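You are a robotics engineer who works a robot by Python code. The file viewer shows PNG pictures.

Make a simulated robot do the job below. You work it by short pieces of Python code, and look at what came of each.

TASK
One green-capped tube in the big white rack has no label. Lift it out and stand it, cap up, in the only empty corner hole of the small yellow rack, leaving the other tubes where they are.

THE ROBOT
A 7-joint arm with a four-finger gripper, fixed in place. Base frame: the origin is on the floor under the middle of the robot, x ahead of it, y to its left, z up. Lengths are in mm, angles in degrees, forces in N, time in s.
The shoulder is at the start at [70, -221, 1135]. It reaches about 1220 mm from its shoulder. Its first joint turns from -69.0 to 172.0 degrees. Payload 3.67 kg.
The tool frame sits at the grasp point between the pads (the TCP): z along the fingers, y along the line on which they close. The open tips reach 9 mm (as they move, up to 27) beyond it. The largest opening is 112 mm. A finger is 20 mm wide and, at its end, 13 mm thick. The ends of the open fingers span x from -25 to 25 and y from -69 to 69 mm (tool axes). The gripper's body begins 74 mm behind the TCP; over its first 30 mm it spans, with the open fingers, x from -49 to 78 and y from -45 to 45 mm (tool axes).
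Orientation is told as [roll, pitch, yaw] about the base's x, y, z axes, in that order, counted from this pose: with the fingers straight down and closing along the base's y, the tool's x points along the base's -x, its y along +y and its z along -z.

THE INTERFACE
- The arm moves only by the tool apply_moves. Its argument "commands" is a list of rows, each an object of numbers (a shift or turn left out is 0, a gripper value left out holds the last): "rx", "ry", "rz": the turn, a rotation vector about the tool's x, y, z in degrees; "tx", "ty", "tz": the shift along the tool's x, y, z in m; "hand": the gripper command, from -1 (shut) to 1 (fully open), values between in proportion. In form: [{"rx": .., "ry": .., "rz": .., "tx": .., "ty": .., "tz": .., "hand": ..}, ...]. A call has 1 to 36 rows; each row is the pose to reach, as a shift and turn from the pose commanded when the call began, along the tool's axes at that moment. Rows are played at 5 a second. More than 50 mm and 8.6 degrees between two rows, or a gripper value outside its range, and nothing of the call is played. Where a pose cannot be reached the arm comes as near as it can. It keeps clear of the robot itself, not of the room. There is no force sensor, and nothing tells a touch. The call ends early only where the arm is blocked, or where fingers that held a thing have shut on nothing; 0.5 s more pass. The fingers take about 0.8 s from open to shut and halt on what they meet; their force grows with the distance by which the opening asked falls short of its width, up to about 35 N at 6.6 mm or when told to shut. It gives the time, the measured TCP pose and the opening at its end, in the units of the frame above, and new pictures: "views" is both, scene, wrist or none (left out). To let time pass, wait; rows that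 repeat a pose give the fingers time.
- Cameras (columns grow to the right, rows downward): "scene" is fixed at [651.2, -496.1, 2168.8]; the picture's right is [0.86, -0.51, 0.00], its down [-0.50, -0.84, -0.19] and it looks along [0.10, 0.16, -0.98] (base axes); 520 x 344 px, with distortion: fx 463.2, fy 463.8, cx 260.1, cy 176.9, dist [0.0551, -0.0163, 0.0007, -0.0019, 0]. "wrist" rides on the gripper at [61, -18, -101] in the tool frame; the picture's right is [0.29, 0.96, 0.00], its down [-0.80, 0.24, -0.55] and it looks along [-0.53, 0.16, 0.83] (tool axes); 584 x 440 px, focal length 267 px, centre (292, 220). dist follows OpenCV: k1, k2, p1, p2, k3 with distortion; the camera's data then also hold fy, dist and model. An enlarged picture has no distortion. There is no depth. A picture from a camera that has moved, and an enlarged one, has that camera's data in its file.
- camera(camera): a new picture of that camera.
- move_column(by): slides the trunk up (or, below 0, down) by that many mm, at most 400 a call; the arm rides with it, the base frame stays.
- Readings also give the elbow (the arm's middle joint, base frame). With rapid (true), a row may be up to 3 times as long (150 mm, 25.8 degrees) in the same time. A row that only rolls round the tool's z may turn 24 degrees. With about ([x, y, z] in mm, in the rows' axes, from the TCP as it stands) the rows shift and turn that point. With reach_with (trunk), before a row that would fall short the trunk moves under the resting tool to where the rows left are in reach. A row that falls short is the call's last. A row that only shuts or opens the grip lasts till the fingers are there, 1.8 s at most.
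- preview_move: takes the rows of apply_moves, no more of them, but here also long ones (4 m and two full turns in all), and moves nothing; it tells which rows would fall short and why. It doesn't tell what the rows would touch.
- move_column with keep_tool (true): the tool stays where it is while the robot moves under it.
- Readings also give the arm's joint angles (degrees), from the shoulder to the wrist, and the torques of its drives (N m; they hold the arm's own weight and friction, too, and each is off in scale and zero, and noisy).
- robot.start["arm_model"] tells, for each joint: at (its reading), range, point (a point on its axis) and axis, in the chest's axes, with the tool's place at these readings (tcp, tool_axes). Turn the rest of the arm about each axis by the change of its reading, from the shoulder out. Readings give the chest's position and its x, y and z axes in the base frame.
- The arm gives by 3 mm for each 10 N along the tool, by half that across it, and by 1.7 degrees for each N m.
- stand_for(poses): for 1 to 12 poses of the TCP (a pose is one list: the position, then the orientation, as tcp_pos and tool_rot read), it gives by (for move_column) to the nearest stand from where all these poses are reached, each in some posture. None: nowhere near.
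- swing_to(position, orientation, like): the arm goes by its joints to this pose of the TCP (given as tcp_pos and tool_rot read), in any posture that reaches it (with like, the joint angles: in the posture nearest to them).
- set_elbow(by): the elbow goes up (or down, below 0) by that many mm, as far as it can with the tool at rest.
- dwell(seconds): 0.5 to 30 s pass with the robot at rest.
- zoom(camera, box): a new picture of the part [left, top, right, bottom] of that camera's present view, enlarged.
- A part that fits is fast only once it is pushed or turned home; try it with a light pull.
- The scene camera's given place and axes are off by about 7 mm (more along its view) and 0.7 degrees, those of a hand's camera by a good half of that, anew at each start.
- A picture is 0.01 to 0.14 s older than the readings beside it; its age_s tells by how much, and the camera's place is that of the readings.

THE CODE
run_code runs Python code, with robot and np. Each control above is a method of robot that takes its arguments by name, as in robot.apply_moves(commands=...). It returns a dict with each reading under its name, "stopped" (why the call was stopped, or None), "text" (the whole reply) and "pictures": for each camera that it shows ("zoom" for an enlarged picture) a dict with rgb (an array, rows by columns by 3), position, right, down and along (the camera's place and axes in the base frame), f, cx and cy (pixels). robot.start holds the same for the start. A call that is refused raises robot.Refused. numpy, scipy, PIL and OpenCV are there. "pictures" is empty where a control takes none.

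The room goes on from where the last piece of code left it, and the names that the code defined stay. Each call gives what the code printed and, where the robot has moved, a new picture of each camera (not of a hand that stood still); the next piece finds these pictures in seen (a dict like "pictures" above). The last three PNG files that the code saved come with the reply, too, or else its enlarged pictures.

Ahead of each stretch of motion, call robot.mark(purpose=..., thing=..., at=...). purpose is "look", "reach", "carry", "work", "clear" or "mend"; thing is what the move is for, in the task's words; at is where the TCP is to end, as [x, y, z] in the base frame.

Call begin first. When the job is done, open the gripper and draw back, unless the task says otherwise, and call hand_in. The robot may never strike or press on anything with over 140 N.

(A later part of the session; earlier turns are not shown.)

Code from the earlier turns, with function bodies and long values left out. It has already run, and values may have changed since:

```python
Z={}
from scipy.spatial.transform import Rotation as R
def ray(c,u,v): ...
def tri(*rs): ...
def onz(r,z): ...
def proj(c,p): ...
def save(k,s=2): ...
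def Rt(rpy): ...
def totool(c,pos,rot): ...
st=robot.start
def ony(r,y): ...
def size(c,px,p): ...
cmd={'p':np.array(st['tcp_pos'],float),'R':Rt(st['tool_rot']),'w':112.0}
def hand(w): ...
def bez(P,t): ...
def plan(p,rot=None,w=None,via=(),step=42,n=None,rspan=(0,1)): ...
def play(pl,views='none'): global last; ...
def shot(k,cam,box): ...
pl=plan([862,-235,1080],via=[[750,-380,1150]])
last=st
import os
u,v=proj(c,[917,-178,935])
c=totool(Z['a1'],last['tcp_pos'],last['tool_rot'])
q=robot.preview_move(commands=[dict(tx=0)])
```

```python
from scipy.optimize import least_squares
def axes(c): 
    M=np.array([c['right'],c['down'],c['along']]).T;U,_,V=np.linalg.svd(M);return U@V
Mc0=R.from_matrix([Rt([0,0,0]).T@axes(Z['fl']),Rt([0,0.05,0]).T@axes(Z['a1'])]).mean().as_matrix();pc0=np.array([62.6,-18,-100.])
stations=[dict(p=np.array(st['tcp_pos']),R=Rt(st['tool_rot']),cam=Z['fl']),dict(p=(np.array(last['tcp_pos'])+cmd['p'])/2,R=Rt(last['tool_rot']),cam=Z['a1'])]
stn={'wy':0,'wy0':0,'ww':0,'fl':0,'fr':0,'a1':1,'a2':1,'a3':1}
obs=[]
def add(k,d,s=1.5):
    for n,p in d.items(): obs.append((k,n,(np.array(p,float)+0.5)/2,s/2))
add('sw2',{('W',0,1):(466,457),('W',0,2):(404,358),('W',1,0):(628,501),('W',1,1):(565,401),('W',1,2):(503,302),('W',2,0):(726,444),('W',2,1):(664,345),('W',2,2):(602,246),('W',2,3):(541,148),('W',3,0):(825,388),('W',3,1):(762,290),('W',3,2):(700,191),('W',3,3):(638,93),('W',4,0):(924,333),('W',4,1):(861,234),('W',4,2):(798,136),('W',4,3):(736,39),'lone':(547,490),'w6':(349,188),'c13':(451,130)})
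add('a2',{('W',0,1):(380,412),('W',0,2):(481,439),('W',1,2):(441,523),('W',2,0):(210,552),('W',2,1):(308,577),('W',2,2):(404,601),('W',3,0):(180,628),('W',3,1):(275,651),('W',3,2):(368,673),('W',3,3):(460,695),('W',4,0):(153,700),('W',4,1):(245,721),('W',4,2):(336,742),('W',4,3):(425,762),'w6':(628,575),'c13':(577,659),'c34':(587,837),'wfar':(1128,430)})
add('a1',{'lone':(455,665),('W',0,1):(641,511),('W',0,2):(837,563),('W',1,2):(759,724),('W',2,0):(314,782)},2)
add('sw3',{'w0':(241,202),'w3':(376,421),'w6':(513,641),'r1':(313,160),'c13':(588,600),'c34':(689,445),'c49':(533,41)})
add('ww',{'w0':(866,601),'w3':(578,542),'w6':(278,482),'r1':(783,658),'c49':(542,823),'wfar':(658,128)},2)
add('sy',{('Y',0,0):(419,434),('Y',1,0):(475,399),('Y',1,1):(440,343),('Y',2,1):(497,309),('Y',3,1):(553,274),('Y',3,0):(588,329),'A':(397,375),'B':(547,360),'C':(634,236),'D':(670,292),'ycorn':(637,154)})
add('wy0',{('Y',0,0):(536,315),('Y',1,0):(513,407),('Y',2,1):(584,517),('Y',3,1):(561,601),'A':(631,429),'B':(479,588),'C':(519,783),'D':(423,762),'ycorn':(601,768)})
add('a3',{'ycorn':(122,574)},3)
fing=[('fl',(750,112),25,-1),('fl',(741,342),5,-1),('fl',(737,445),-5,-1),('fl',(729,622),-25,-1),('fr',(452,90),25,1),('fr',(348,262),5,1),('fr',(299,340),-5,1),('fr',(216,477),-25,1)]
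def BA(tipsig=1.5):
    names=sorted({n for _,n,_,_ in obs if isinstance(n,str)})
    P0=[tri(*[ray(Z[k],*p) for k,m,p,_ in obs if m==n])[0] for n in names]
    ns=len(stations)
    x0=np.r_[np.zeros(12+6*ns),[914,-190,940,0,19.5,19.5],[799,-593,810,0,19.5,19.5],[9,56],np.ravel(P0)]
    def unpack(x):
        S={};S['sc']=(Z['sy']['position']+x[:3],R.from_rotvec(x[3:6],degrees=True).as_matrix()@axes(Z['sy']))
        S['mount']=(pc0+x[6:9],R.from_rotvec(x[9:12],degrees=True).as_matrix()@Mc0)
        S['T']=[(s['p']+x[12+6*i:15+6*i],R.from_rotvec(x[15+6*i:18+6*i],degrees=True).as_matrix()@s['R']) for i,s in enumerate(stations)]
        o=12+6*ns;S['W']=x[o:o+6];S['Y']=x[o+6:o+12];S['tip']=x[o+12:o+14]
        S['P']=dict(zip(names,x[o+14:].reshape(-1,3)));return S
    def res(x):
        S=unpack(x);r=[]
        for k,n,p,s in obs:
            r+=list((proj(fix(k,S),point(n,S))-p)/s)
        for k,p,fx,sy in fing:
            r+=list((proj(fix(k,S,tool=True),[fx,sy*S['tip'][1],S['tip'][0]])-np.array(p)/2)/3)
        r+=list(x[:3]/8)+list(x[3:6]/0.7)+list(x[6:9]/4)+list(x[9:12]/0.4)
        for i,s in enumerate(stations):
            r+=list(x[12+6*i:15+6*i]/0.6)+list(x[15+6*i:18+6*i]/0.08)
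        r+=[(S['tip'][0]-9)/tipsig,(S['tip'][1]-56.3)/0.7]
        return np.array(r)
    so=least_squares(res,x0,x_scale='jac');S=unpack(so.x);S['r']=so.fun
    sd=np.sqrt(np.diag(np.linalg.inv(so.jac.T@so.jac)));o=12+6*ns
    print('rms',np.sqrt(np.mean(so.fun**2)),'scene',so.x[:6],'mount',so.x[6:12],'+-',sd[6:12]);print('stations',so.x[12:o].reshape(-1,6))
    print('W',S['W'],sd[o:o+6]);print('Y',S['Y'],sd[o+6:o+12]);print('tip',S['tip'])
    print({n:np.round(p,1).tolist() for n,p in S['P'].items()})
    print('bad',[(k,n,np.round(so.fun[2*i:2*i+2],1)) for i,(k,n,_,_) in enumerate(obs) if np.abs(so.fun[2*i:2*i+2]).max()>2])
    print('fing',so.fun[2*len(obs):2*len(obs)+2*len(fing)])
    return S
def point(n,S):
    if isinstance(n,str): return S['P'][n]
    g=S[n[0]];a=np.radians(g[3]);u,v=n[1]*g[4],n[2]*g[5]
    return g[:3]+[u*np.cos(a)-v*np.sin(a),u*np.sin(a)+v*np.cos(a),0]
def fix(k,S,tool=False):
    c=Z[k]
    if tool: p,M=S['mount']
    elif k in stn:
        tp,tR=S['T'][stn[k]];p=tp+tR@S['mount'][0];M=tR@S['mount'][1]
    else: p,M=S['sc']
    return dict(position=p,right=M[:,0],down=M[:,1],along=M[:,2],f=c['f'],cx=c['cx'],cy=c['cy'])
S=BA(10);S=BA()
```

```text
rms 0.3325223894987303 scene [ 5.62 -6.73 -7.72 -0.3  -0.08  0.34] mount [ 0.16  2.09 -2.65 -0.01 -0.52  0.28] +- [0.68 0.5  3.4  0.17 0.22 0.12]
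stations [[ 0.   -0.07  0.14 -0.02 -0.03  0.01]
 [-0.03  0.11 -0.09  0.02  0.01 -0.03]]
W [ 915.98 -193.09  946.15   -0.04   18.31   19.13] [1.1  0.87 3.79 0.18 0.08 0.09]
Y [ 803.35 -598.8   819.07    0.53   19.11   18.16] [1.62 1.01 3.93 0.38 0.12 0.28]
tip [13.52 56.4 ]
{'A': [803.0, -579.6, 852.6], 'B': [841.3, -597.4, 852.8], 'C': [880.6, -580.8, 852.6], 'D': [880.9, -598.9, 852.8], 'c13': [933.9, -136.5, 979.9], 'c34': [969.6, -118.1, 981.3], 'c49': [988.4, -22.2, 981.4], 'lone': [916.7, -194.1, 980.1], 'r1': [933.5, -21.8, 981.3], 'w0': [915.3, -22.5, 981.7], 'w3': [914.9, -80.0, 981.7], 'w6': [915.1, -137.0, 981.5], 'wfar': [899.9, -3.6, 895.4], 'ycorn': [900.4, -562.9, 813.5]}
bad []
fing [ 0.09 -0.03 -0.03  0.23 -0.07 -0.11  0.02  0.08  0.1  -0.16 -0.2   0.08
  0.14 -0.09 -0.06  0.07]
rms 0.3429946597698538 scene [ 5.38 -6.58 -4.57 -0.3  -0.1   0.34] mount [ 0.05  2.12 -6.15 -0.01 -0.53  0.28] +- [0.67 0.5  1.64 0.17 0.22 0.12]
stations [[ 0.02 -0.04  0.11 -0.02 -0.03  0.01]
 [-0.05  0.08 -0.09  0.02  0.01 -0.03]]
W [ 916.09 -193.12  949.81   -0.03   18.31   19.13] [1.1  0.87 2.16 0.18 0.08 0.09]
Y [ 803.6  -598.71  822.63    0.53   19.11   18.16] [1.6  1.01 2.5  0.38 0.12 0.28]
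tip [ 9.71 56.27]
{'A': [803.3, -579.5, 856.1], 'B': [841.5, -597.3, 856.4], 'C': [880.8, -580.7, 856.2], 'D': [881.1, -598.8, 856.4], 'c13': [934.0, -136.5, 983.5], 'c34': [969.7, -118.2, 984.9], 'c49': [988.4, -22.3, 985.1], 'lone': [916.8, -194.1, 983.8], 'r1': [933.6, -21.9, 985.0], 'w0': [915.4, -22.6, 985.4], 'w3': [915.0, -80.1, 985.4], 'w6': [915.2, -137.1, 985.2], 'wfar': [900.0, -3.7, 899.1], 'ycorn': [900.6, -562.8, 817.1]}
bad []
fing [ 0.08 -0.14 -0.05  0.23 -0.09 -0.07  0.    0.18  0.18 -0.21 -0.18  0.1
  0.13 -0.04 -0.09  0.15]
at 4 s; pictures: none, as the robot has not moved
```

```python
robot.mark(purpose='reach',thing='unlabelled green-capped tube',at=[933.5,-194,1030])
r=play(plan([933.5,-194,1030],w=36,via=[[930,-196,1072]],n=7))
c=robot.camera(camera='wrist')['pictures']['wrist']
u,v=proj(c,[917,-194,975]);print(u,v)
shot('b1','wrist',[u-60,v-45,u+60,v+45])
shot('b2','wrist',[u-130,v-60,u+130,v+135])
```

```text
time: 5.7
tcp_pos: [933.7, -193.7, 1030.4]
tool_rot: [0.1, 0.1, -0.1]
width: 36.5
joint angles: [130.0, -4.0, -3.0, 67.6, 5.6, -62.7, -1.4]
joint torques: [50.75, 2.94, -1.04, -16.41, 0.21, -0.14, -0.15]
elbow: [492.5, -188.2, 1443.6]
joints allow a turn about the tool's z of: [120.0, -200.0]
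trunk travel left (down, up): [-583.0, 257.0]
chest position: [0.9, 0.5, 1135.5]
chest axes: [[1.0, 0.0, -0.0002], [0.0, 1.0, 0.0003], [0.0002, -0.0003, 1.0]]
stopped None cmd [ 933.5 -194.  1030. ]
298.089647906901 142.962833999559
at 6 s; pictures: scene, wrist, b1.png, b2.png
```

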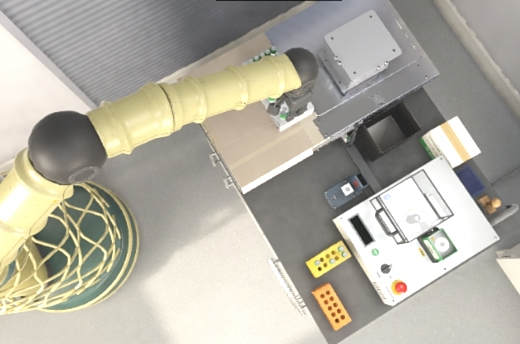

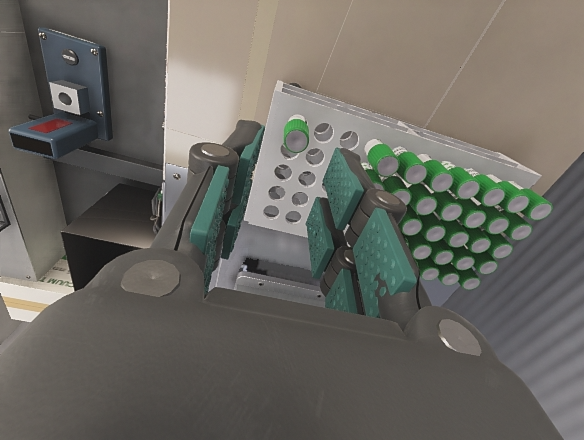

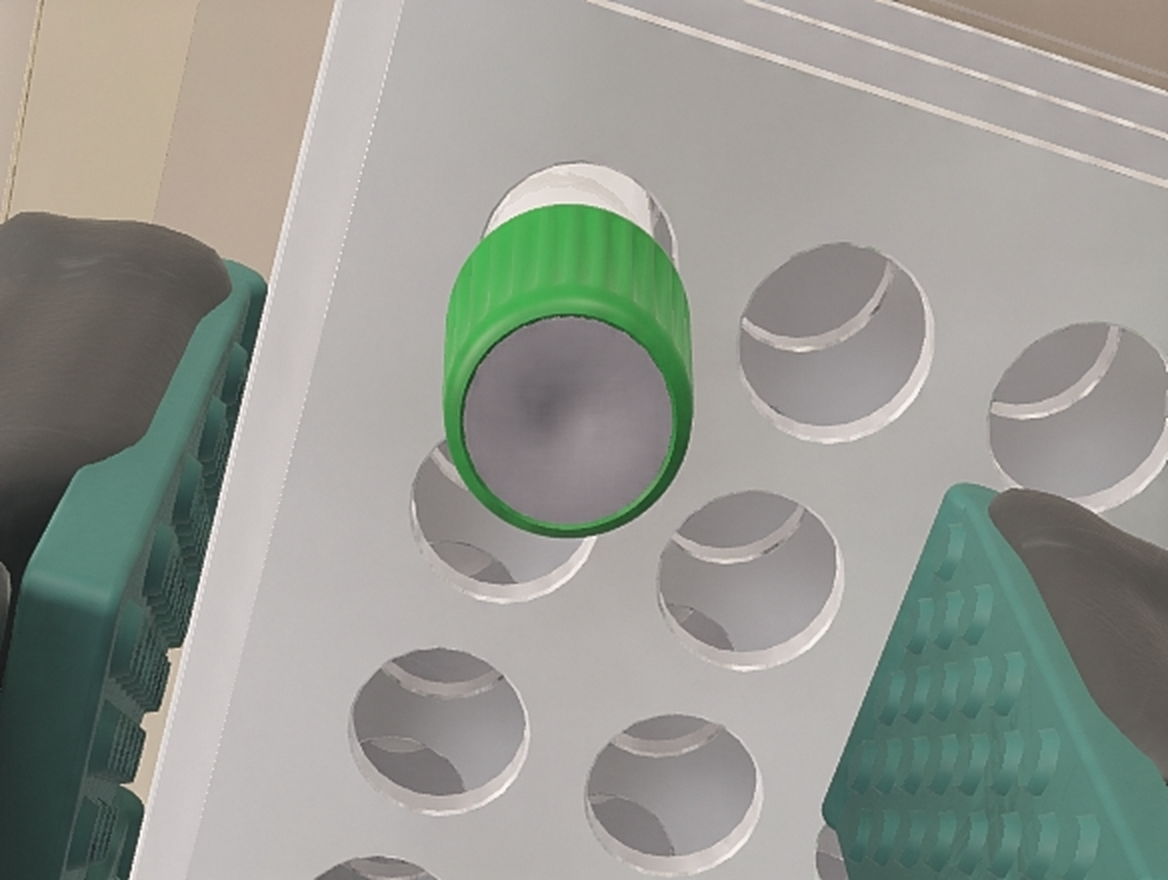

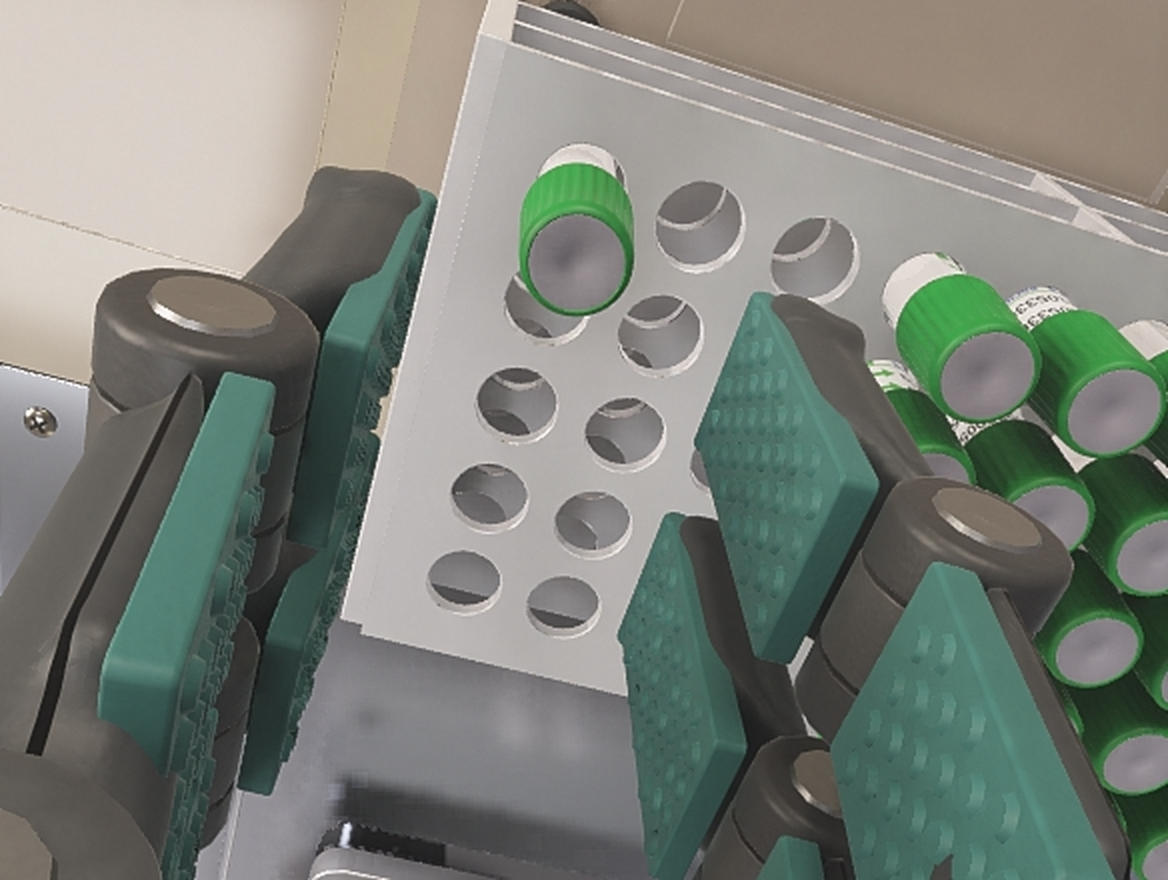

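```python
def station(*ks):
    stations.append(dict(p=(np.array(last['tcp_pos'])+cmd['p'])/2,R=R.from_matrix([Rt(last['tool_rot']),cmd['R']]).mean().as_matrix(),cam=Z[ks[0]],cmd=dict(cmd)))
    for k in ks: stn[k]=len(stations)-1
station('b1','b2')
add('b1',{'lone':(568,421),('W',0,1):(836,342),('W',1,1):(750,579),('W',2,0):(439,730),('W',2,1):(674,794)},3)
add('b2',{('W',3,0):(489,498),('W',3,1):(593,524),('W',4,0):(464,582),('W',4,1):(563,606),('W',0,2):(814,260),'w6':(987,374),'w5':(1113,411)},2)
add('sw3',{'w5':(467,567)});add('ww',{'w5':(381,502)},2)
S=BA()
def intool(p,S,i=-1): return S['T'][i][1].T@(p-S['T'][i][0])
print('lone in tool',intool(S['P']['lone'],S),'hole',intool(point(('W',0,0),S),S))
def onx(r,x):
    o,d=r;return o+d*(x-o[0])/d[0]
c=fix('b1',S,True);c2=fix('b2',S,True)
print('L25',onx(ray(c,266/2,282/2),25),'R25',onx(ray(c,948/2,487/2),25),'R5',onx(ray(c,821/2,812/2),5),'R-5',onx(ray(c2,665/2,514/2),-5),'R-25',onx(ray(c2,618/2,638/2),-25))
for p in [(463,410),(672,425),(570,316),(568,525)]: print(onz(ray(fix('b1',S),p[0]/2,p[1]/2),S['P']['lone'][2]))
for p in [(443,400),(693,400)]: print(onz(ray(fix('b1',S),p[0]/2,p[1]/2),S['P']['lone'][2]-2))
# cap height from a1
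print(onx(ray(fix('a1',S),480/2,469/2),S['P']['lone'][0]-8.3))
```

```text
rms 0.3280373605978734 scene [ 4.28 -7.1  -4.01 -0.27 -0.15  0.33] mount [-0.01  2.09 -6.16 -0.02 -0.5   0.27] +- [0.64 0.45 1.64 0.15 0.2  0.11]
stations [[ 0.04 -0.07  0.1  -0.02 -0.03  0.01]
 [-0.02  0.3  -0.11  0.03  0.   -0.02]
 [-0.04 -0.19  0.03 -0.    0.01 -0.01]]
W [ 916.24 -192.75  949.4    -0.03   18.33   19.15] [0.82 0.6  1.91 0.16 0.06 0.07]
Y [ 803.59 -598.68  822.18    0.53   19.13   18.18] [1.45 0.88 2.38 0.38 0.12 0.28]
tip [ 9.73 56.26]
{'A': [803.2, -579.5, 855.8], 'B': [841.5, -597.3, 856.0], 'C': [880.8, -580.7, 855.8], 'D': [881.1, -598.8, 856.0], 'c13': [934.1, -136.1, 983.2], 'c34': [969.9, -117.7, 984.6], 'c49': [988.7, -21.7, 984.6], 'lone': [916.8, -193.8, 983.7], 'r1': [933.8, -21.4, 984.6], 'w0': [915.6, -22.1, 985.0], 'w3': [915.2, -79.6, 985.0], 'w5': [915.1, -117.6, 985.0], 'w6': [915.3, -136.7, 984.8], 'wfar': [900.2, -3.0, 898.6], 'ycorn': [900.7, -562.7, 816.6]}
bad []
fing [ 0.08 -0.15 -0.05  0.23 -0.09 -0.07 -0.01  0.2   0.17 -0.23 -0.18  0.09
  0.14 -0.05 -0.09  0.16]
lone in tool [16.69  0.18 46.57] hole [17.24  1.21 80.85]
L25 [ 25.   -18.46  27.06] R25 [25.   18.09 26.8 ] R5 [ 5.   18.51 28.12] R-5 [-5.   18.28 27.37] R-25 [-25.    18.55  27.39]
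[ 917.9  -199.98  983.68]
[ 915.26 -187.88  983.68]
[ 910.9  -195.52  983.68]
[ 922.82 -192.    983.68]
[ 918.27 -201.16  981.68]
[ 914.06 -186.86  981.68]
[ 908.53 -193.13  965.25]
at 6 s; pictures: none, as the robot has not moved
```

```python
robot.mark(purpose='reach',thing='unlabelled green-capped tube',at=[932.7,-193.1,990])
rows,new,W=plan([932.7,-193.1,990],w=28,n=5)
rows.append(dict(rows[-1],hand=-1.0));new['w']=0
r=play((rows,new,W))
shot('g1','wrist',[230,80,390,200])
```

```text
time: 7.6
tcp_pos: [933.2, -192.2, 990.2]
tool_rot: [0.1, 0.0, -0.1]
width: 15.9
joint angles: [128.0, -4.1, -2.9, 68.7, 5.6, -59.4, -1.3]
joint torques: [51.36, 2.83, -1.53, -16.13, 0.18, -0.22, -0.08]
elbow: [501.4, -188.8, 1425.3]
joints allow a turn about the tool's z of: [120.0, -200.0]
trunk travel left (down, up): [-583.0, 257.0]
chest position: [1.0, 0.3, 1135.5]
chest axes: [[1.0, 0.0, -0.0003], [0.0, 1.0, 0.0005], [0.0003, -0.0005, 1.0]]
stopped None cmd [ 932.7 -193.1  990. ]
at 8 s; pictures: scene, wrist, g1.png
```

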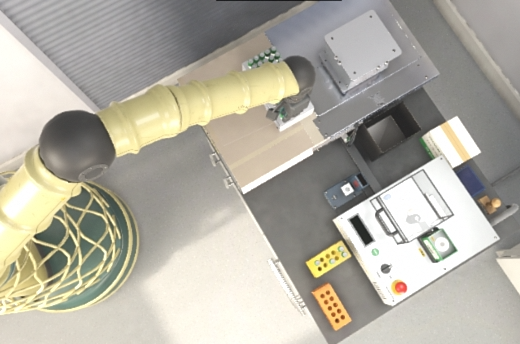

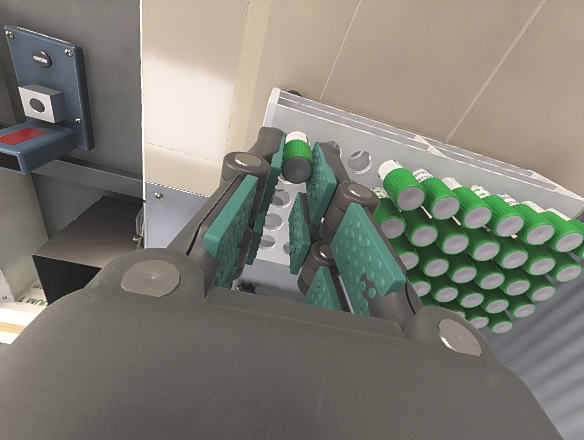

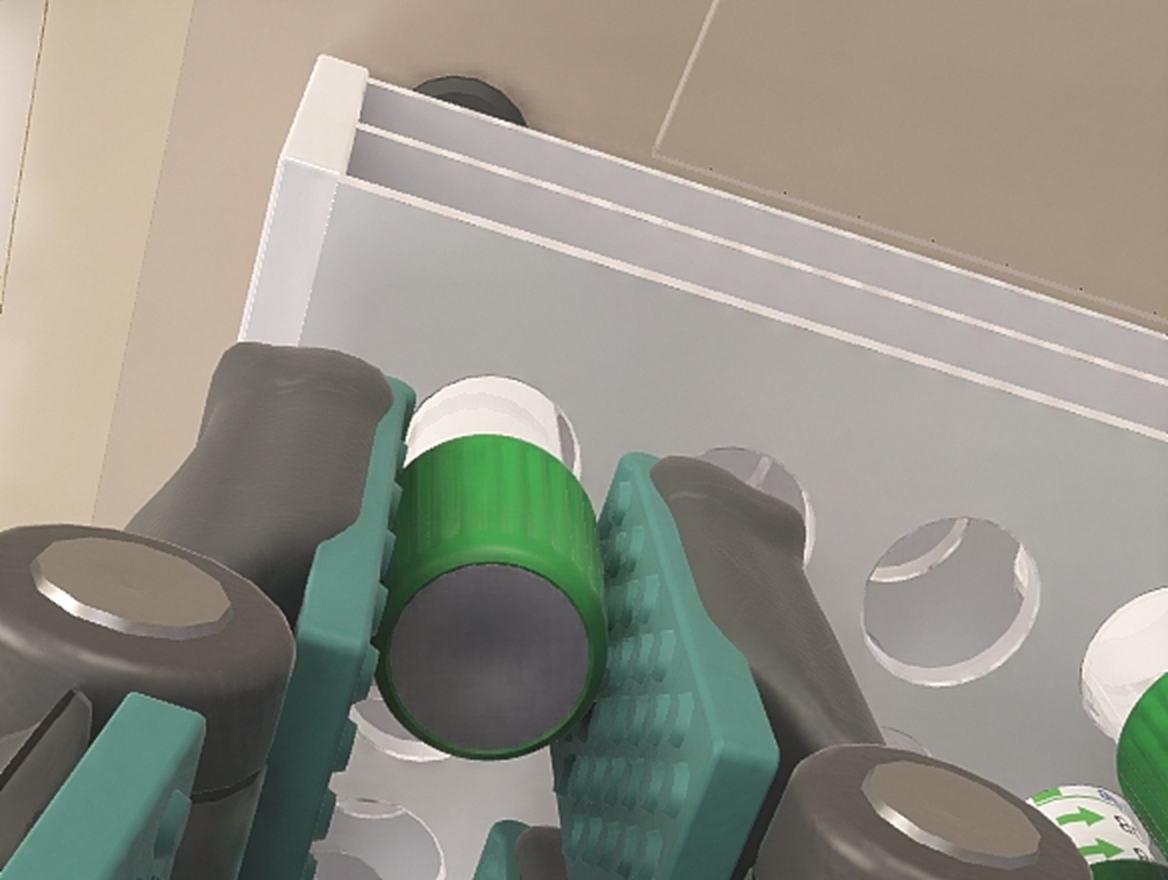

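```python
robot.mark(purpose='carry',thing='unlabelled green-capped tube',at=[932.7,-193.1,1060])
r=play(plan([932.7,-193.1,1060],n=6))
shot('h1','wrist',[250,95,348,190])
print('labeller corner',tri(ray(fix('wy0',S),861/2,779/2),ray(fix('sall',S),641/2,437/2)))
```

```text
time: 9.0
tcp_pos: [932.8, -194.0, 1059.8]
tool_rot: [0.0, 0.0, -0.1]
width: 15.9
joint angles: [131.5, -4.0, -2.8, 66.7, 5.3, -64.9, -1.1]
joint torques: [49.96, 3.26, -1.77, -17.09, 0.09, -0.23, -0.05]
elbow: [479.4, -187.1, 1454.0]
joints allow a turn about the tool's z of: [120.0, -200.0]
trunk travel left (down, up): [-583.0, 257.0]
chest position: [1.2, 0.5, 1135.5]
chest axes: [[1.0, 0.0, -0.0004], [0.0, 1.0, 0.0003], [0.0004, -0.0003, 1.0]]
stopped None cmd [ 932.7 -193.1 1060. ]
labeller corner (array([ 918.54, -500.75,  770.92]), [0.04, 0.04])
at 9 s; pictures: scene, wrist, h1.png
```

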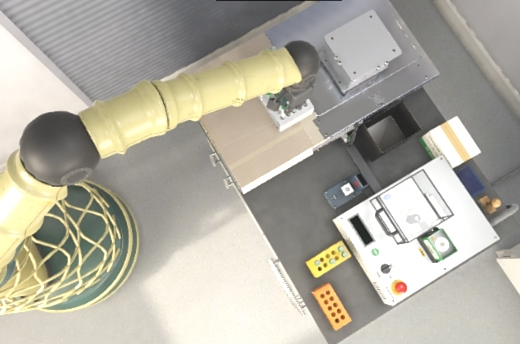

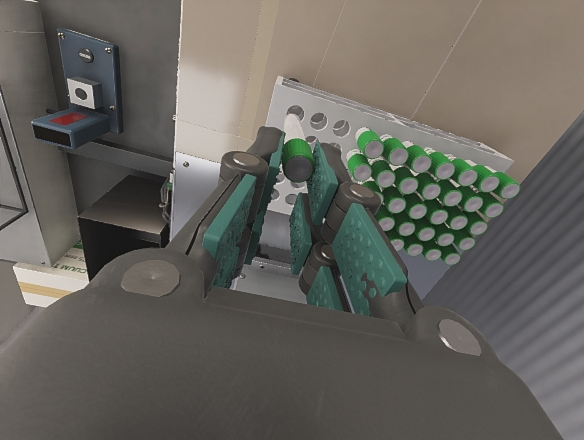

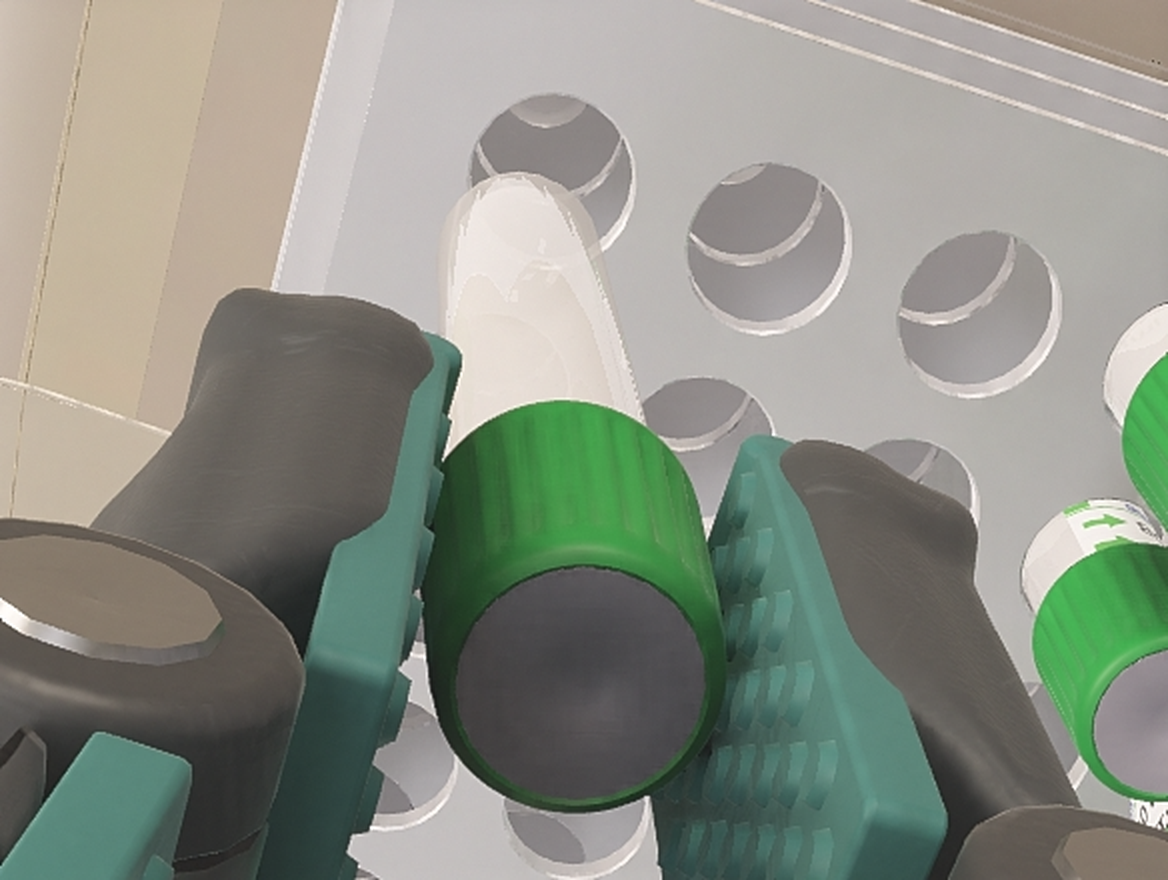

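```python
station('h1')
add('h1',{('W',0,0):(552,179),('W',0,1):(770,248),('W',0,2):(979,314)},3)
S=BA()
c=fix('h1',S,True)
print('cap top in tool',onz(ray(c,582/2,683/2),6.3))
for z in (78,82,86): print('ball centre',onz(ray(c,516/2,250/2),z),'edges',onz(ray(c,441/2,250/2),z),onz(ray(c,592/2,235/2),z),onz(ray(c,517/2,172/2),z))
print('upper edges',onz(ray(c,447/2,440/2),45),onz(ray(c,644/2,420/2),45))
print('labeller top',onx(ray(st['pictures']['wrist'],299,246),918.5))
pl=plan([803.6,-615,965],rot=[0,0,-90],via=[[925,-215,1115],[803.6,-615,1110]],rspan=(0.05,0.92),n=22)
print(len(pl[0]));print(pl[2]);print(robot.preview_move(commands=pl[0])['text'])
```

```text
rms 0.3287818943918832 scene [ 4.59 -6.83 -4.49 -0.29 -0.13  0.34] mount [-0.    2.09 -6.17 -0.01 -0.51  0.27] +- [0.63 0.44 1.64 0.15 0.19 0.1 ]
stations [[ 0.03 -0.05  0.08 -0.02 -0.02  0.01]
 [-0.16  0.17 -0.14  0.02  0.01 -0.02]
 [-0.24 -0.35  0.02 -0.01  0.01 -0.01]
 [ 0.34  0.26  0.06  0.01 -0.01  0.  ]]
W [ 915.97 -192.96  949.62   -0.03   18.32   19.13] [0.76 0.52 1.89 0.15 0.06 0.07]
Y [ 803.47 -598.67  822.44    0.54   19.12   18.17] [1.44 0.88 2.36 0.37 0.12 0.28]
tip [ 9.71 56.27]
{'A': [803.1, -579.5, 856.0], 'B': [841.3, -597.2, 856.2], 'C': [880.6, -580.7, 856.1], 'D': [881.0, -598.8, 856.2], 'c13': [933.8, -136.4, 983.4], 'c34': [969.6, -118.0, 984.8], 'c49': [988.3, -22.1, 984.8], 'lone': [916.6, -194.0, 983.8], 'r1': [933.5, -21.7, 984.7], 'w0': [915.3, -22.4, 985.1], 'w3': [914.9, -79.9, 985.2], 'w5': [914.9, -117.9, 985.1], 'w6': [915.0, -136.9, 985.0], 'wfar': [899.9, -3.3, 898.8], 'ycorn': [900.5, -562.7, 816.9]}
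bad []
fing [ 0.09 -0.15 -0.04  0.21 -0.09 -0.08 -0.01  0.18  0.17 -0.2  -0.18  0.1
  0.13 -0.03 -0.1   0.17]
cap top in tool [17.15  0.62  6.3 ]
ball centre [18.65 -3.32 78.  ] edges [17.11 -8.5  78.  ] [21.19  1.61 78.  ] [23.79 -4.77 78.  ]
ball centre [17.69 -3.05 82.  ] edges [16.12 -8.34 82.  ] [20.3   1.99 82.  ] [22.95 -4.53 82.  ]
ball centre [16.74 -2.78 86.  ] edges [15.13 -8.18 86.  ] [19.4   2.37 86.  ] [22.1  -4.28 86.  ]
upper edges [14.44 -6.45 45.  ] [19.07  4.82 45.  ]
labeller top [ 918.5  -500.89  831.27]
22
[[ 932.31 -194.23 1062.25]
 [ 930.72 -199.13 1067.8 ]
 [ 927.49 -209.34 1074.19]
 [ 922.71 -224.7  1080.08]
 [ 916.55 -244.63 1085.01]
 [ 909.2  -268.53 1088.78]
 [ 900.83 -295.81 1091.26]
 [ 891.65 -325.81 1092.32]
 [ 881.86 -357.87 1091.85]
 [ 871.67 -391.24 1089.71]
 [ 861.33 -425.16 1085.8 ]
 [ 851.08 -458.84 1079.98]
 [ 841.16 -491.43 1072.14]
 [ 831.85 -522.04 1062.18]
 [ 823.43 -549.72 1050.02]
 [ 816.23 -573.42 1035.7 ]
 [ 810.57 -592.04 1019.59]
 [ 806.72 -604.72 1002.8 ]
 [ 804.63 -611.62  987.29]
 [ 803.8  -614.33  975.12]
 [ 803.61 -614.96  967.55]
 [ 803.6  -615.    965.  ]]
every row is in reach
at 9 s; pictures: scene, wrist
```

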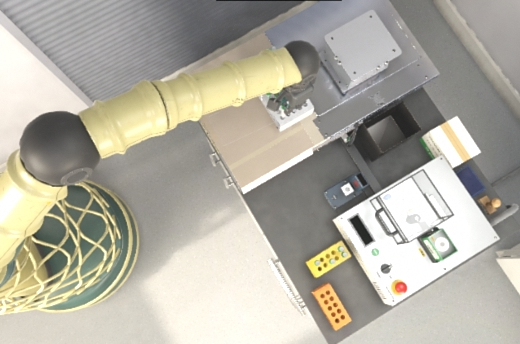

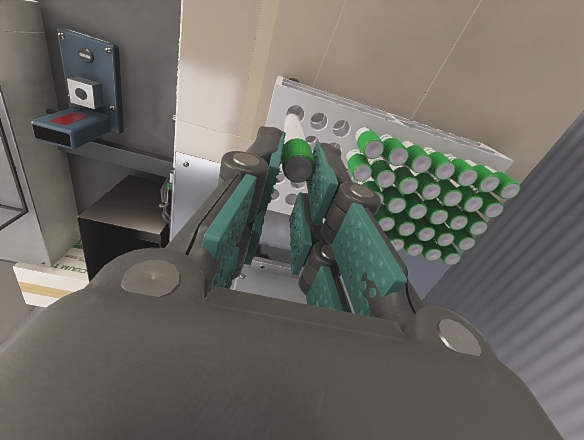

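```python
top_t=np.array([17.15,0.6,6.3]);ball_t=np.array([17.6,-3.0,82.])
def upright(yaw=-90):
    a=(ball_t-top_t)/np.linalg.norm(ball_t-top_t);v=np.cross(a,[0,0,1])
    return Rt([0,0,yaw])@R.from_rotvec(v/np.linalg.norm(v)*np.arcsin(np.linalg.norm(v))).as_matrix()
Rp=upright();goal=np.array([803.5,-598.7,884])-Rp@ball_t;print(goal)
pl=plan(goal,rot=Rp,via=[[925,-215,1110],[goal[0],goal[1],1100]],rspan=(0.05,0.92),n=22)
robot.mark(purpose='carry',thing='unlabelled green-capped tube',at=goal.tolist())
r=play(pl)
shot('p1','wrist',[250,65,348,139])
shot('p2','wrist',[240,40,440,190])
shot('ps','scene',[290,225,377,283])
```

```text
[ 802.6  -615.81  966.15]
time: 14.6
tcp_pos: [802.6, -615.5, 965.5]
tool_rot: [2.9, -0.4, -90.0]
width: 15.9
joint angles: [129.9, 11.6, -32.2, 78.1, 23.5, -52.7, 46.3]
joint torques: [45.61, -10.59, -6.15, -14.38, 0.09, -0.01, -0.08]
elbow: [477.4, -346.1, 1435.0]
joints allow a turn about the tool's z of: [150.0, -270.0]
trunk travel left (down, up): [-583.0, 257.0]
chest position: [1.1, 0.2, 1135.9]
chest axes: [[1.0, 0.0, -0.0003], [0.0, 1.0, 0.0005], [0.0003, -0.0005, 1.0]]
stopped None cmd [ 802.6  -615.81  966.15]
at 15 s; pictures: scene, wrist, p1.png, p2.png, ps.png
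```

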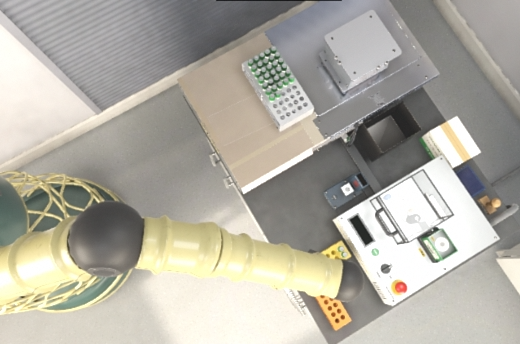

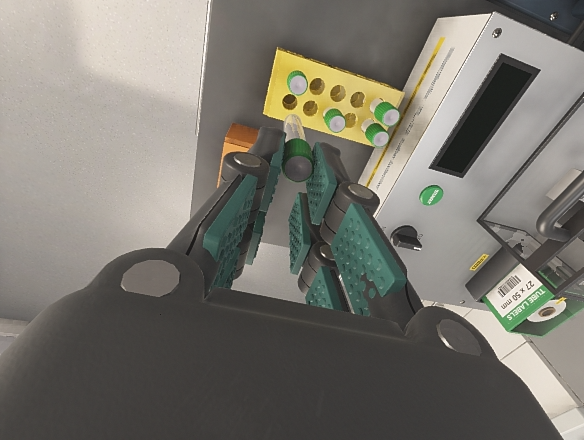

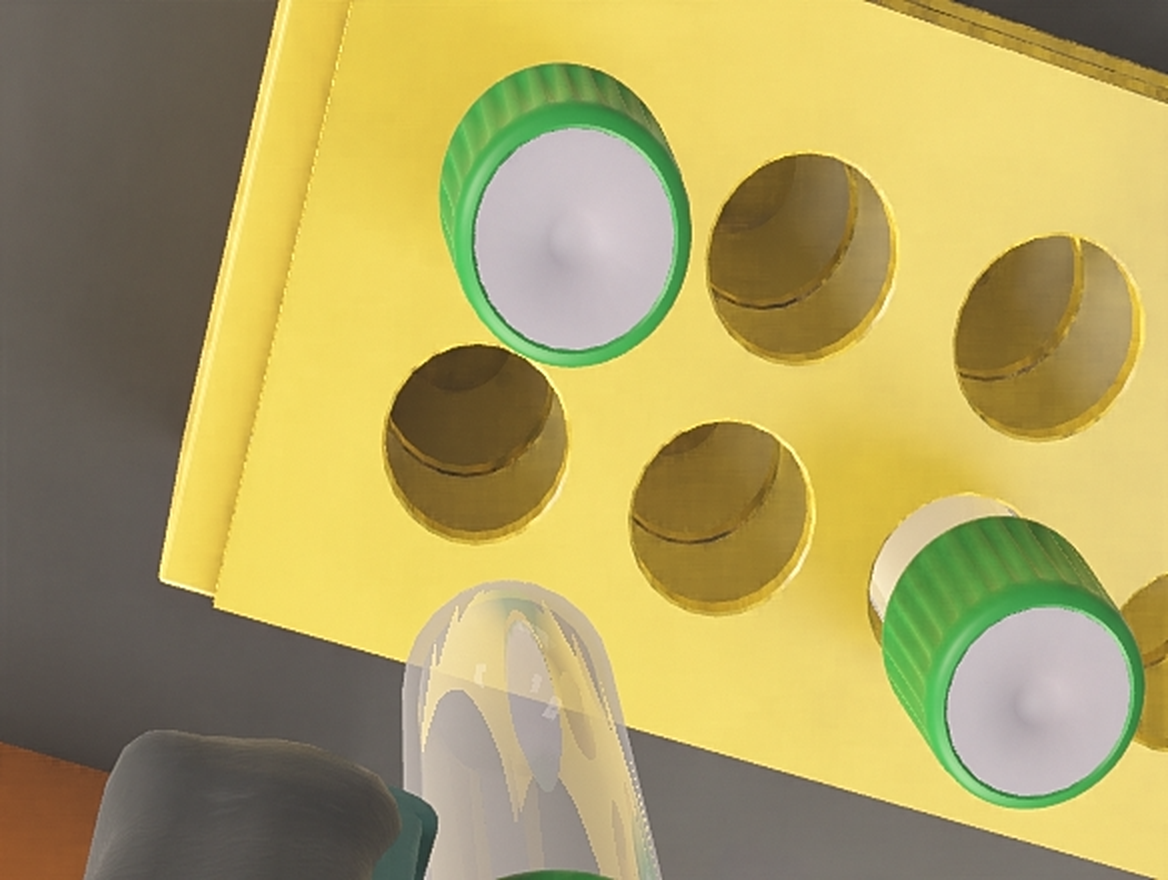

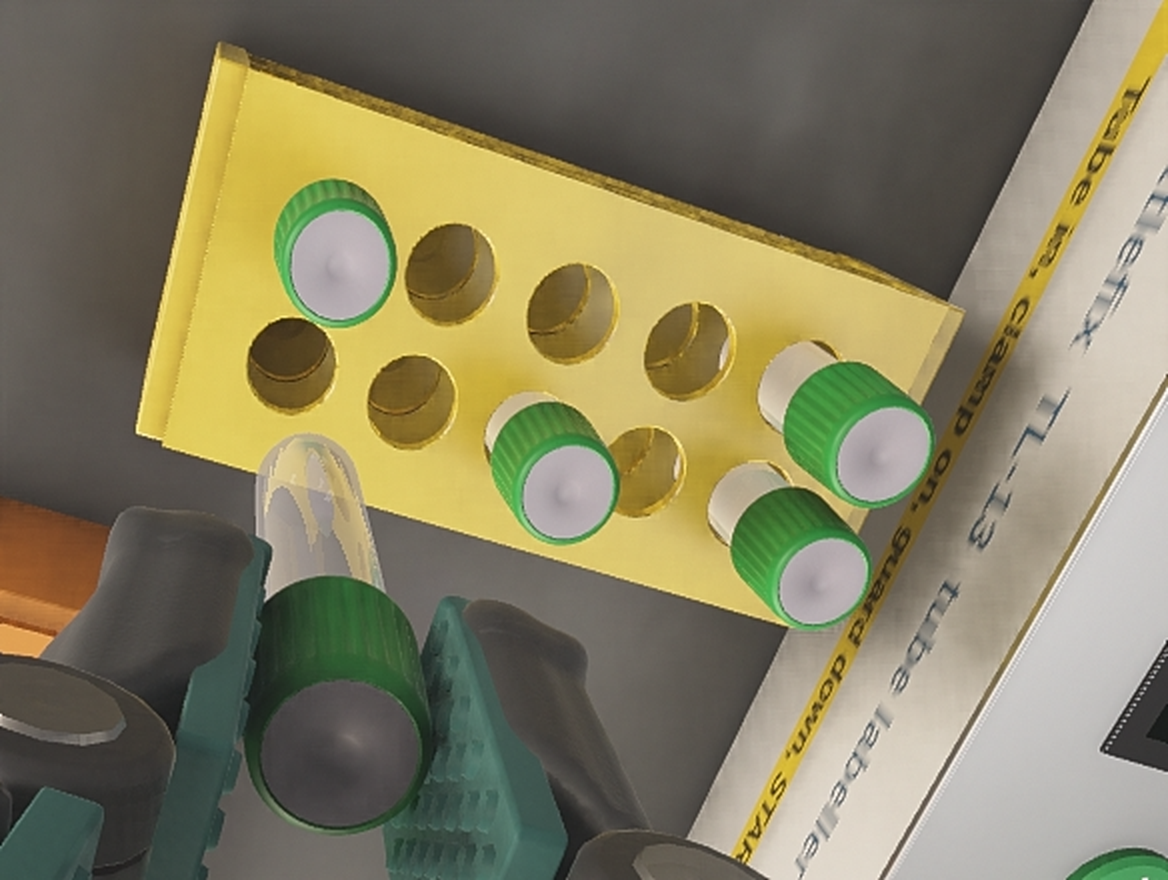

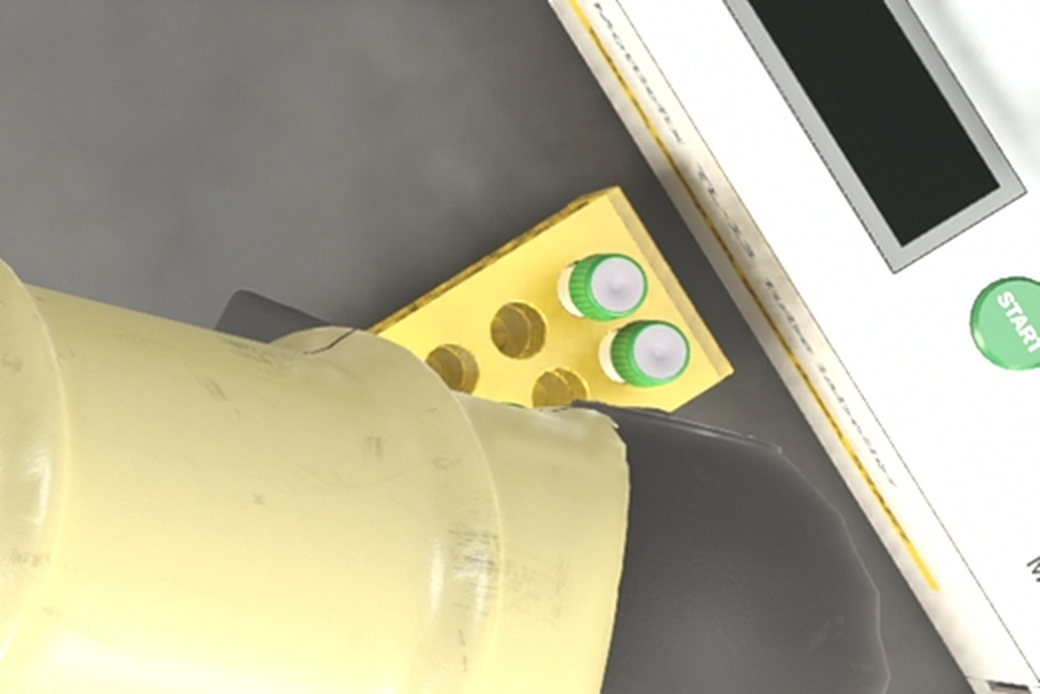

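```python
station('p1','p2')
add('p1',{('Y',0,0):(477,444),('Y',1,0):(723,517),('Y',1,1):(803,258),('Y',2,1):(1049,338),'A':(574,239),'B':(1038,701)},2)
add('p2',{('Y',3,1):(690,350),'C':(882,453),'D':(823,581),'ycorn':(965,311)},2)
S=BA()
hole=point(('Y',0,0),S);print('hole in tool',intool(hole,S),'A in tool',intool(S['P']['A'],S))
c=fix('p1',S,True)
# fit the ball's silhouette
pts=[(407,665),(420,632),(445,602),(475,585),(505,580),(540,585),(572,603),(598,632),(612,663)]
ds=np.array([ray(c,(u+.5)/2,(v+.5)/2)[1] for u,v in pts])
n=np.linalg.lstsq(ds,np.ones(len(ds)),rcond=None)[0];ang=np.arccos(1/np.linalg.norm(n));n/=np.linalg.norm(n)
for z in (78,80,82,84):
    b=onz((c['position'],n),z);print(b,'radius',np.linalg.norm(b-c['position'])*np.sin(ang),'base',S['T'][-1][0]+S['T'][-1][1]@b)
t=onz(ray(fix('p2',S,True),341.5/2,753.5/2),6.3);print('top',t,S['T'][-1][0]+S['T'][-1][1]@t)
cb=fix('p1',S)
for p in [(383,440),(571,440),(480,343),(477,545)]: print(np.linalg.norm(onz(ray(cb,p[0]/2,p[1]/2),hole[2])-hole))
```

```text
rms 0.35986332810726446 scene [ 2.29 -5.86 -5.88 -0.34 -0.27  0.39] mount [-0.04  2.07 -6.11  0.01 -0.53  0.21] +- [0.53 0.37 1.56 0.1  0.12 0.09]
stations [[-0.   -0.08  0.03 -0.02 -0.02 -0.03]
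 [-0.08  0.15 -0.27  0.03  0.   -0.02]
 [-0.21 -0.31 -0.02 -0.01  0.01 -0.  ]
 [ 0.37  0.3   0.06  0.01 -0.01  0.  ]
 [-0.09 -0.02  0.23  0.01  0.02  0.05]]
W [ 916.13 -192.95  949.5     0.05   18.32   19.12] [0.65 0.45 1.87 0.11 0.06 0.07]
Y [ 804.73 -598.63  820.37    0.5    19.12   18.23] [0.6  0.54 1.87 0.24 0.09 0.15]
tip [ 9.63 56.21]
{'A': [804.0, -579.4, 854.6], 'B': [842.1, -597.2, 855.1], 'C': [881.6, -580.6, 854.9], 'D': [882.1, -598.7, 854.9], 'c13': [933.8, -136.4, 983.4], 'c34': [969.5, -118.0, 984.7], 'c49': [988.2, -22.1, 984.7], 'lone': [916.7, -194.0, 983.8], 'r1': [933.4, -21.8, 984.7], 'w0': [915.2, -22.6, 985.0], 'w3': [914.8, -80.0, 985.1], 'w5': [914.9, -117.9, 985.0], 'w6': [915.1, -136.9, 984.9], 'wfar': [899.9, -3.4, 898.7], 'ycorn': [901.3, -563.0, 816.5]}
bad [('wy0', 'ycorn', array([-2.6,  0.8]))]
fing [ 0.18 -0.32 -0.    0.1  -0.07 -0.18 -0.02  0.1   0.23 -0.12 -0.18  0.2
  0.11  0.06 -0.16  0.27]
hole in tool [ 17.97  -4.86 145.51] A in tool [ 37.01  -3.91 111.16]
[17.91 -2.42 78.  ] radius 5.941976361107419 base [ 803.88 -598.26  887.92]
[17.43 -2.27 80.  ] radius 6.006525618162016 base [ 804.12 -598.76  885.93]
[16.94 -2.13 82.  ] radius 6.071074875216611 base [ 804.37 -599.25  883.95]
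[16.46 -1.98 84.  ] radius 6.135624132271206 base [ 804.61 -599.75  881.96]
top [17.09  0.47  6.3 ] [ 803.27 -598.63  959.68]
6.951284611494307
6.918020809749947
6.859092821146766
7.049038713678819
at 15 s; pictures: none, as the robot has not moved
```

```python
top_t=np.array([17.1,0.5,6.3]);ball_t=np.array([16.95,-2.13,82.])
Rp=upright();goal=np.array([hole[0],hole[1],828])-Rp@ball_t;print(goal)
robot.mark(purpose='carry',thing='unlabelled green-capped tube',at=goal.tolist())
r=play(plan(goal,rot=Rp,n=6))
shot('q1','wrist',[250,80,348,154])
shot('q2','wrist',[240,40,440,190])
```

```text
[ 804.02 -615.74  909.99]
time: 16.4
tcp_pos: [804.2, -614.5, 910.1]
tool_rot: [2.2, 0.0, -89.9]
width: 15.9
joint angles: [126.1, 12.9, -30.4, 77.8, 24.1, -49.7, 46.0]
joint torques: [46.02, -11.02, -5.48, -14.26, 0.15, -0.18, -0.03]
elbow: [494.6, -357.5, 1408.7]
joints allow a turn about the tool's z of: [150.0, -270.0]
trunk travel left (down, up): [-583.0, 257.0]
chest position: [0.9, 0.2, 1136.0]
chest axes: [[1.0, 0.0, -0.0002], [0.0, 1.0, 0.0005], [0.0002, -0.0005, 1.0]]
stopped None cmd [ 804.02 -615.74  909.99]
at 16 s; pictures: scene, wrist, q1.png, q2.png
```

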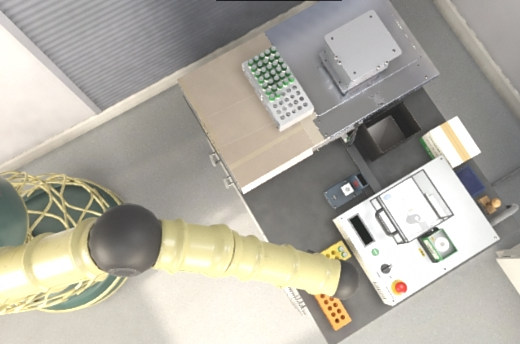

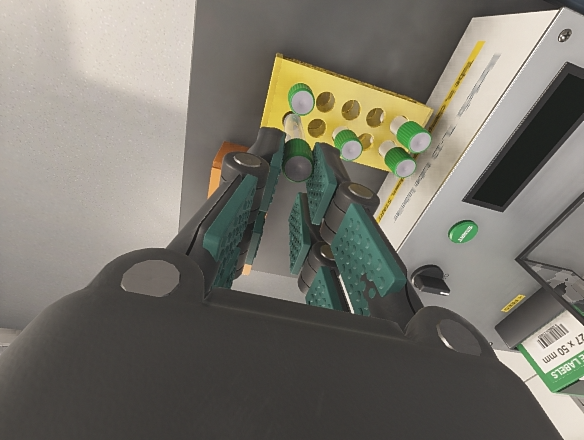

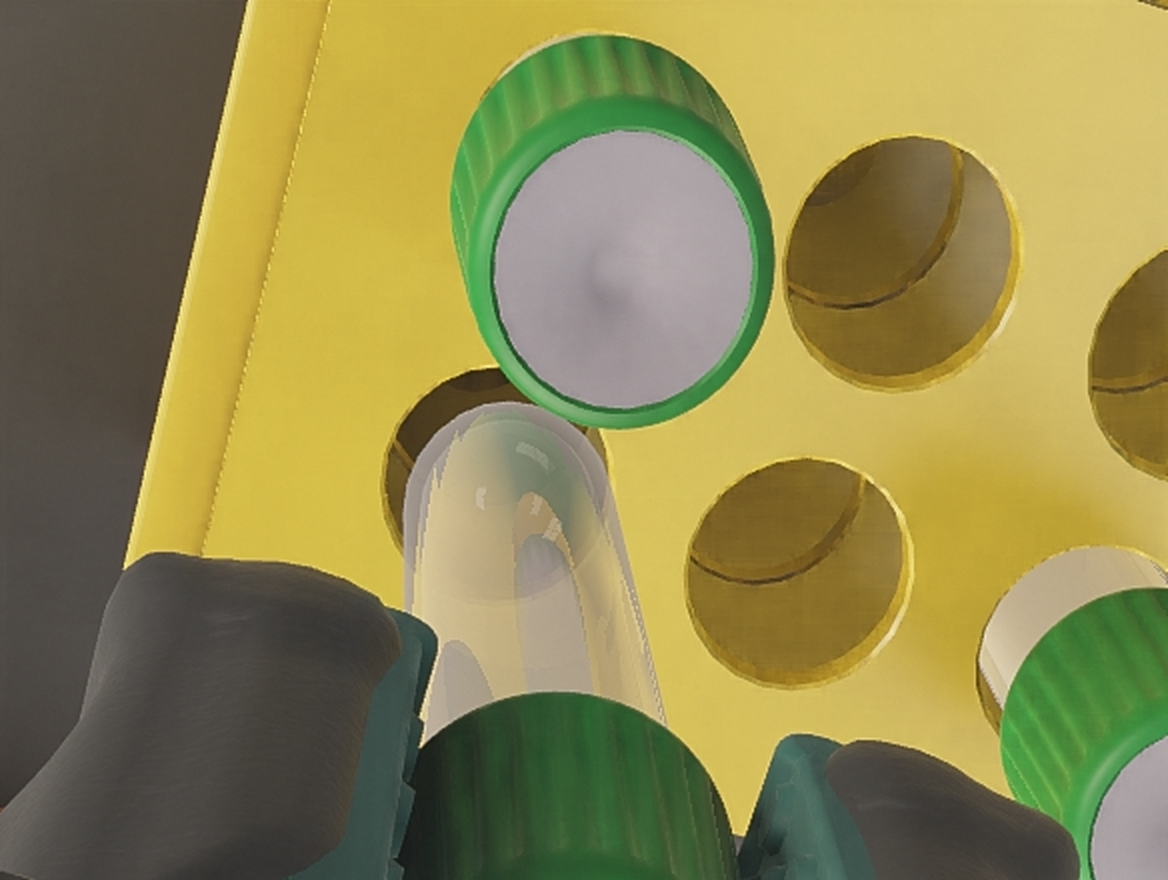

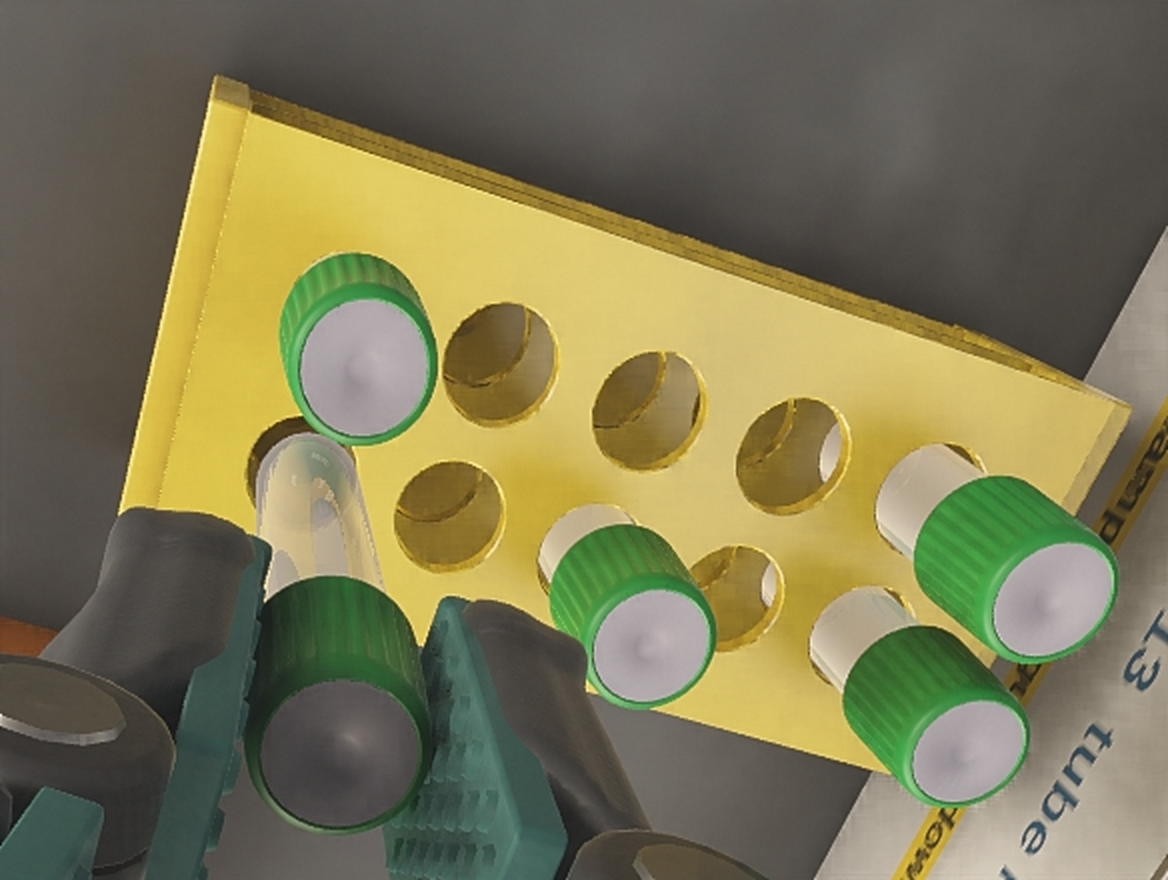

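```python
station('q1','q2')
add('q1',{('Y',1,0):(799,573),('Y',1,1):(903,264),'A':(623,269)},2)
add('q2',{('Y',2,1):(650,410),('Y',3,1):(794,456),'B':(649,645),'C':(1052,599),'D':(967,751)},2)
S=BA()
hole=point(('Y',0,0),S);Tp,TR=S['T'][-1]
print('hole',hole,'ball',Tp+TR@ball_t,'top',Tp+TR@top_t,'A',S['P']['A'])
print('pad corners',Tp+TR@[25,8,27],Tp+TR@[25,-8,27],Tp+TR@[25,26,27])
```

```text
rms 0.3561463315214242 scene [ 2.38 -6.08 -5.84 -0.32 -0.26  0.4 ] mount [-0.02  2.   -6.17 -0.02 -0.52  0.21] +- [0.51 0.37 1.55 0.09 0.11 0.09]
stations [[-0.05 -0.17 -0.01 -0.02 -0.02 -0.04]
 [-0.05  0.15 -0.32  0.03 -0.   -0.02]
 [-0.2  -0.28 -0.04 -0.01  0.01  0.  ]
 [ 0.38  0.32  0.07  0.01 -0.01  0.  ]
 [-0.09 -0.03 -0.06  0.01  0.03  0.04]
 [ 0.    0.05  0.38  0.   -0.01  0.  ]]
W [ 916.09 -192.9   949.52    0.05   18.32   19.13] [0.63 0.44 1.87 0.11 0.06 0.07]
Y [ 804.78 -598.63  819.89    0.51   19.14   18.25] [0.47 0.48 1.78 0.19 0.08 0.12]
tip [ 9.64 56.25]
{'A': [804.1, -579.4, 854.2], 'B': [842.2, -597.2, 854.6], 'C': [881.7, -580.6, 854.6], 'D': [882.2, -598.7, 854.3], 'c13': [933.8, -136.4, 983.4], 'c34': [969.5, -117.9, 984.8], 'c49': [988.2, -22.1, 984.8], 'lone': [916.6, -194.0, 983.8], 'r1': [933.3, -21.8, 984.8], 'w0': [915.1, -22.5, 985.1], 'w3': [914.8, -79.9, 985.1], 'w5': [914.8, -117.8, 985.0], 'w6': [915.0, -136.9, 984.9], 'wfar': [899.8, -3.3, 898.7], 'ycorn': [901.3, -563.0, 816.2]}
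bad [('wy0', 'ycorn', array([-2.6,  0.9]))]
fing [ 0.19 -0.27  0.    0.12 -0.07 -0.17 -0.03  0.11  0.22 -0.1  -0.18  0.19
  0.12  0.05 -0.14  0.24]
hole [ 804.78 -598.63  819.89] ball [ 804.98 -598.04  828.42] top [ 804.83 -597.97  904.17] A [ 804.05 -579.36  854.16]
pad corners [ 813.07 -590.04  883.77] [ 797.08 -590.05  883.18] [ 831.06 -590.02  884.43]
at 16 s; pictures: none, as the robot has not moved
```

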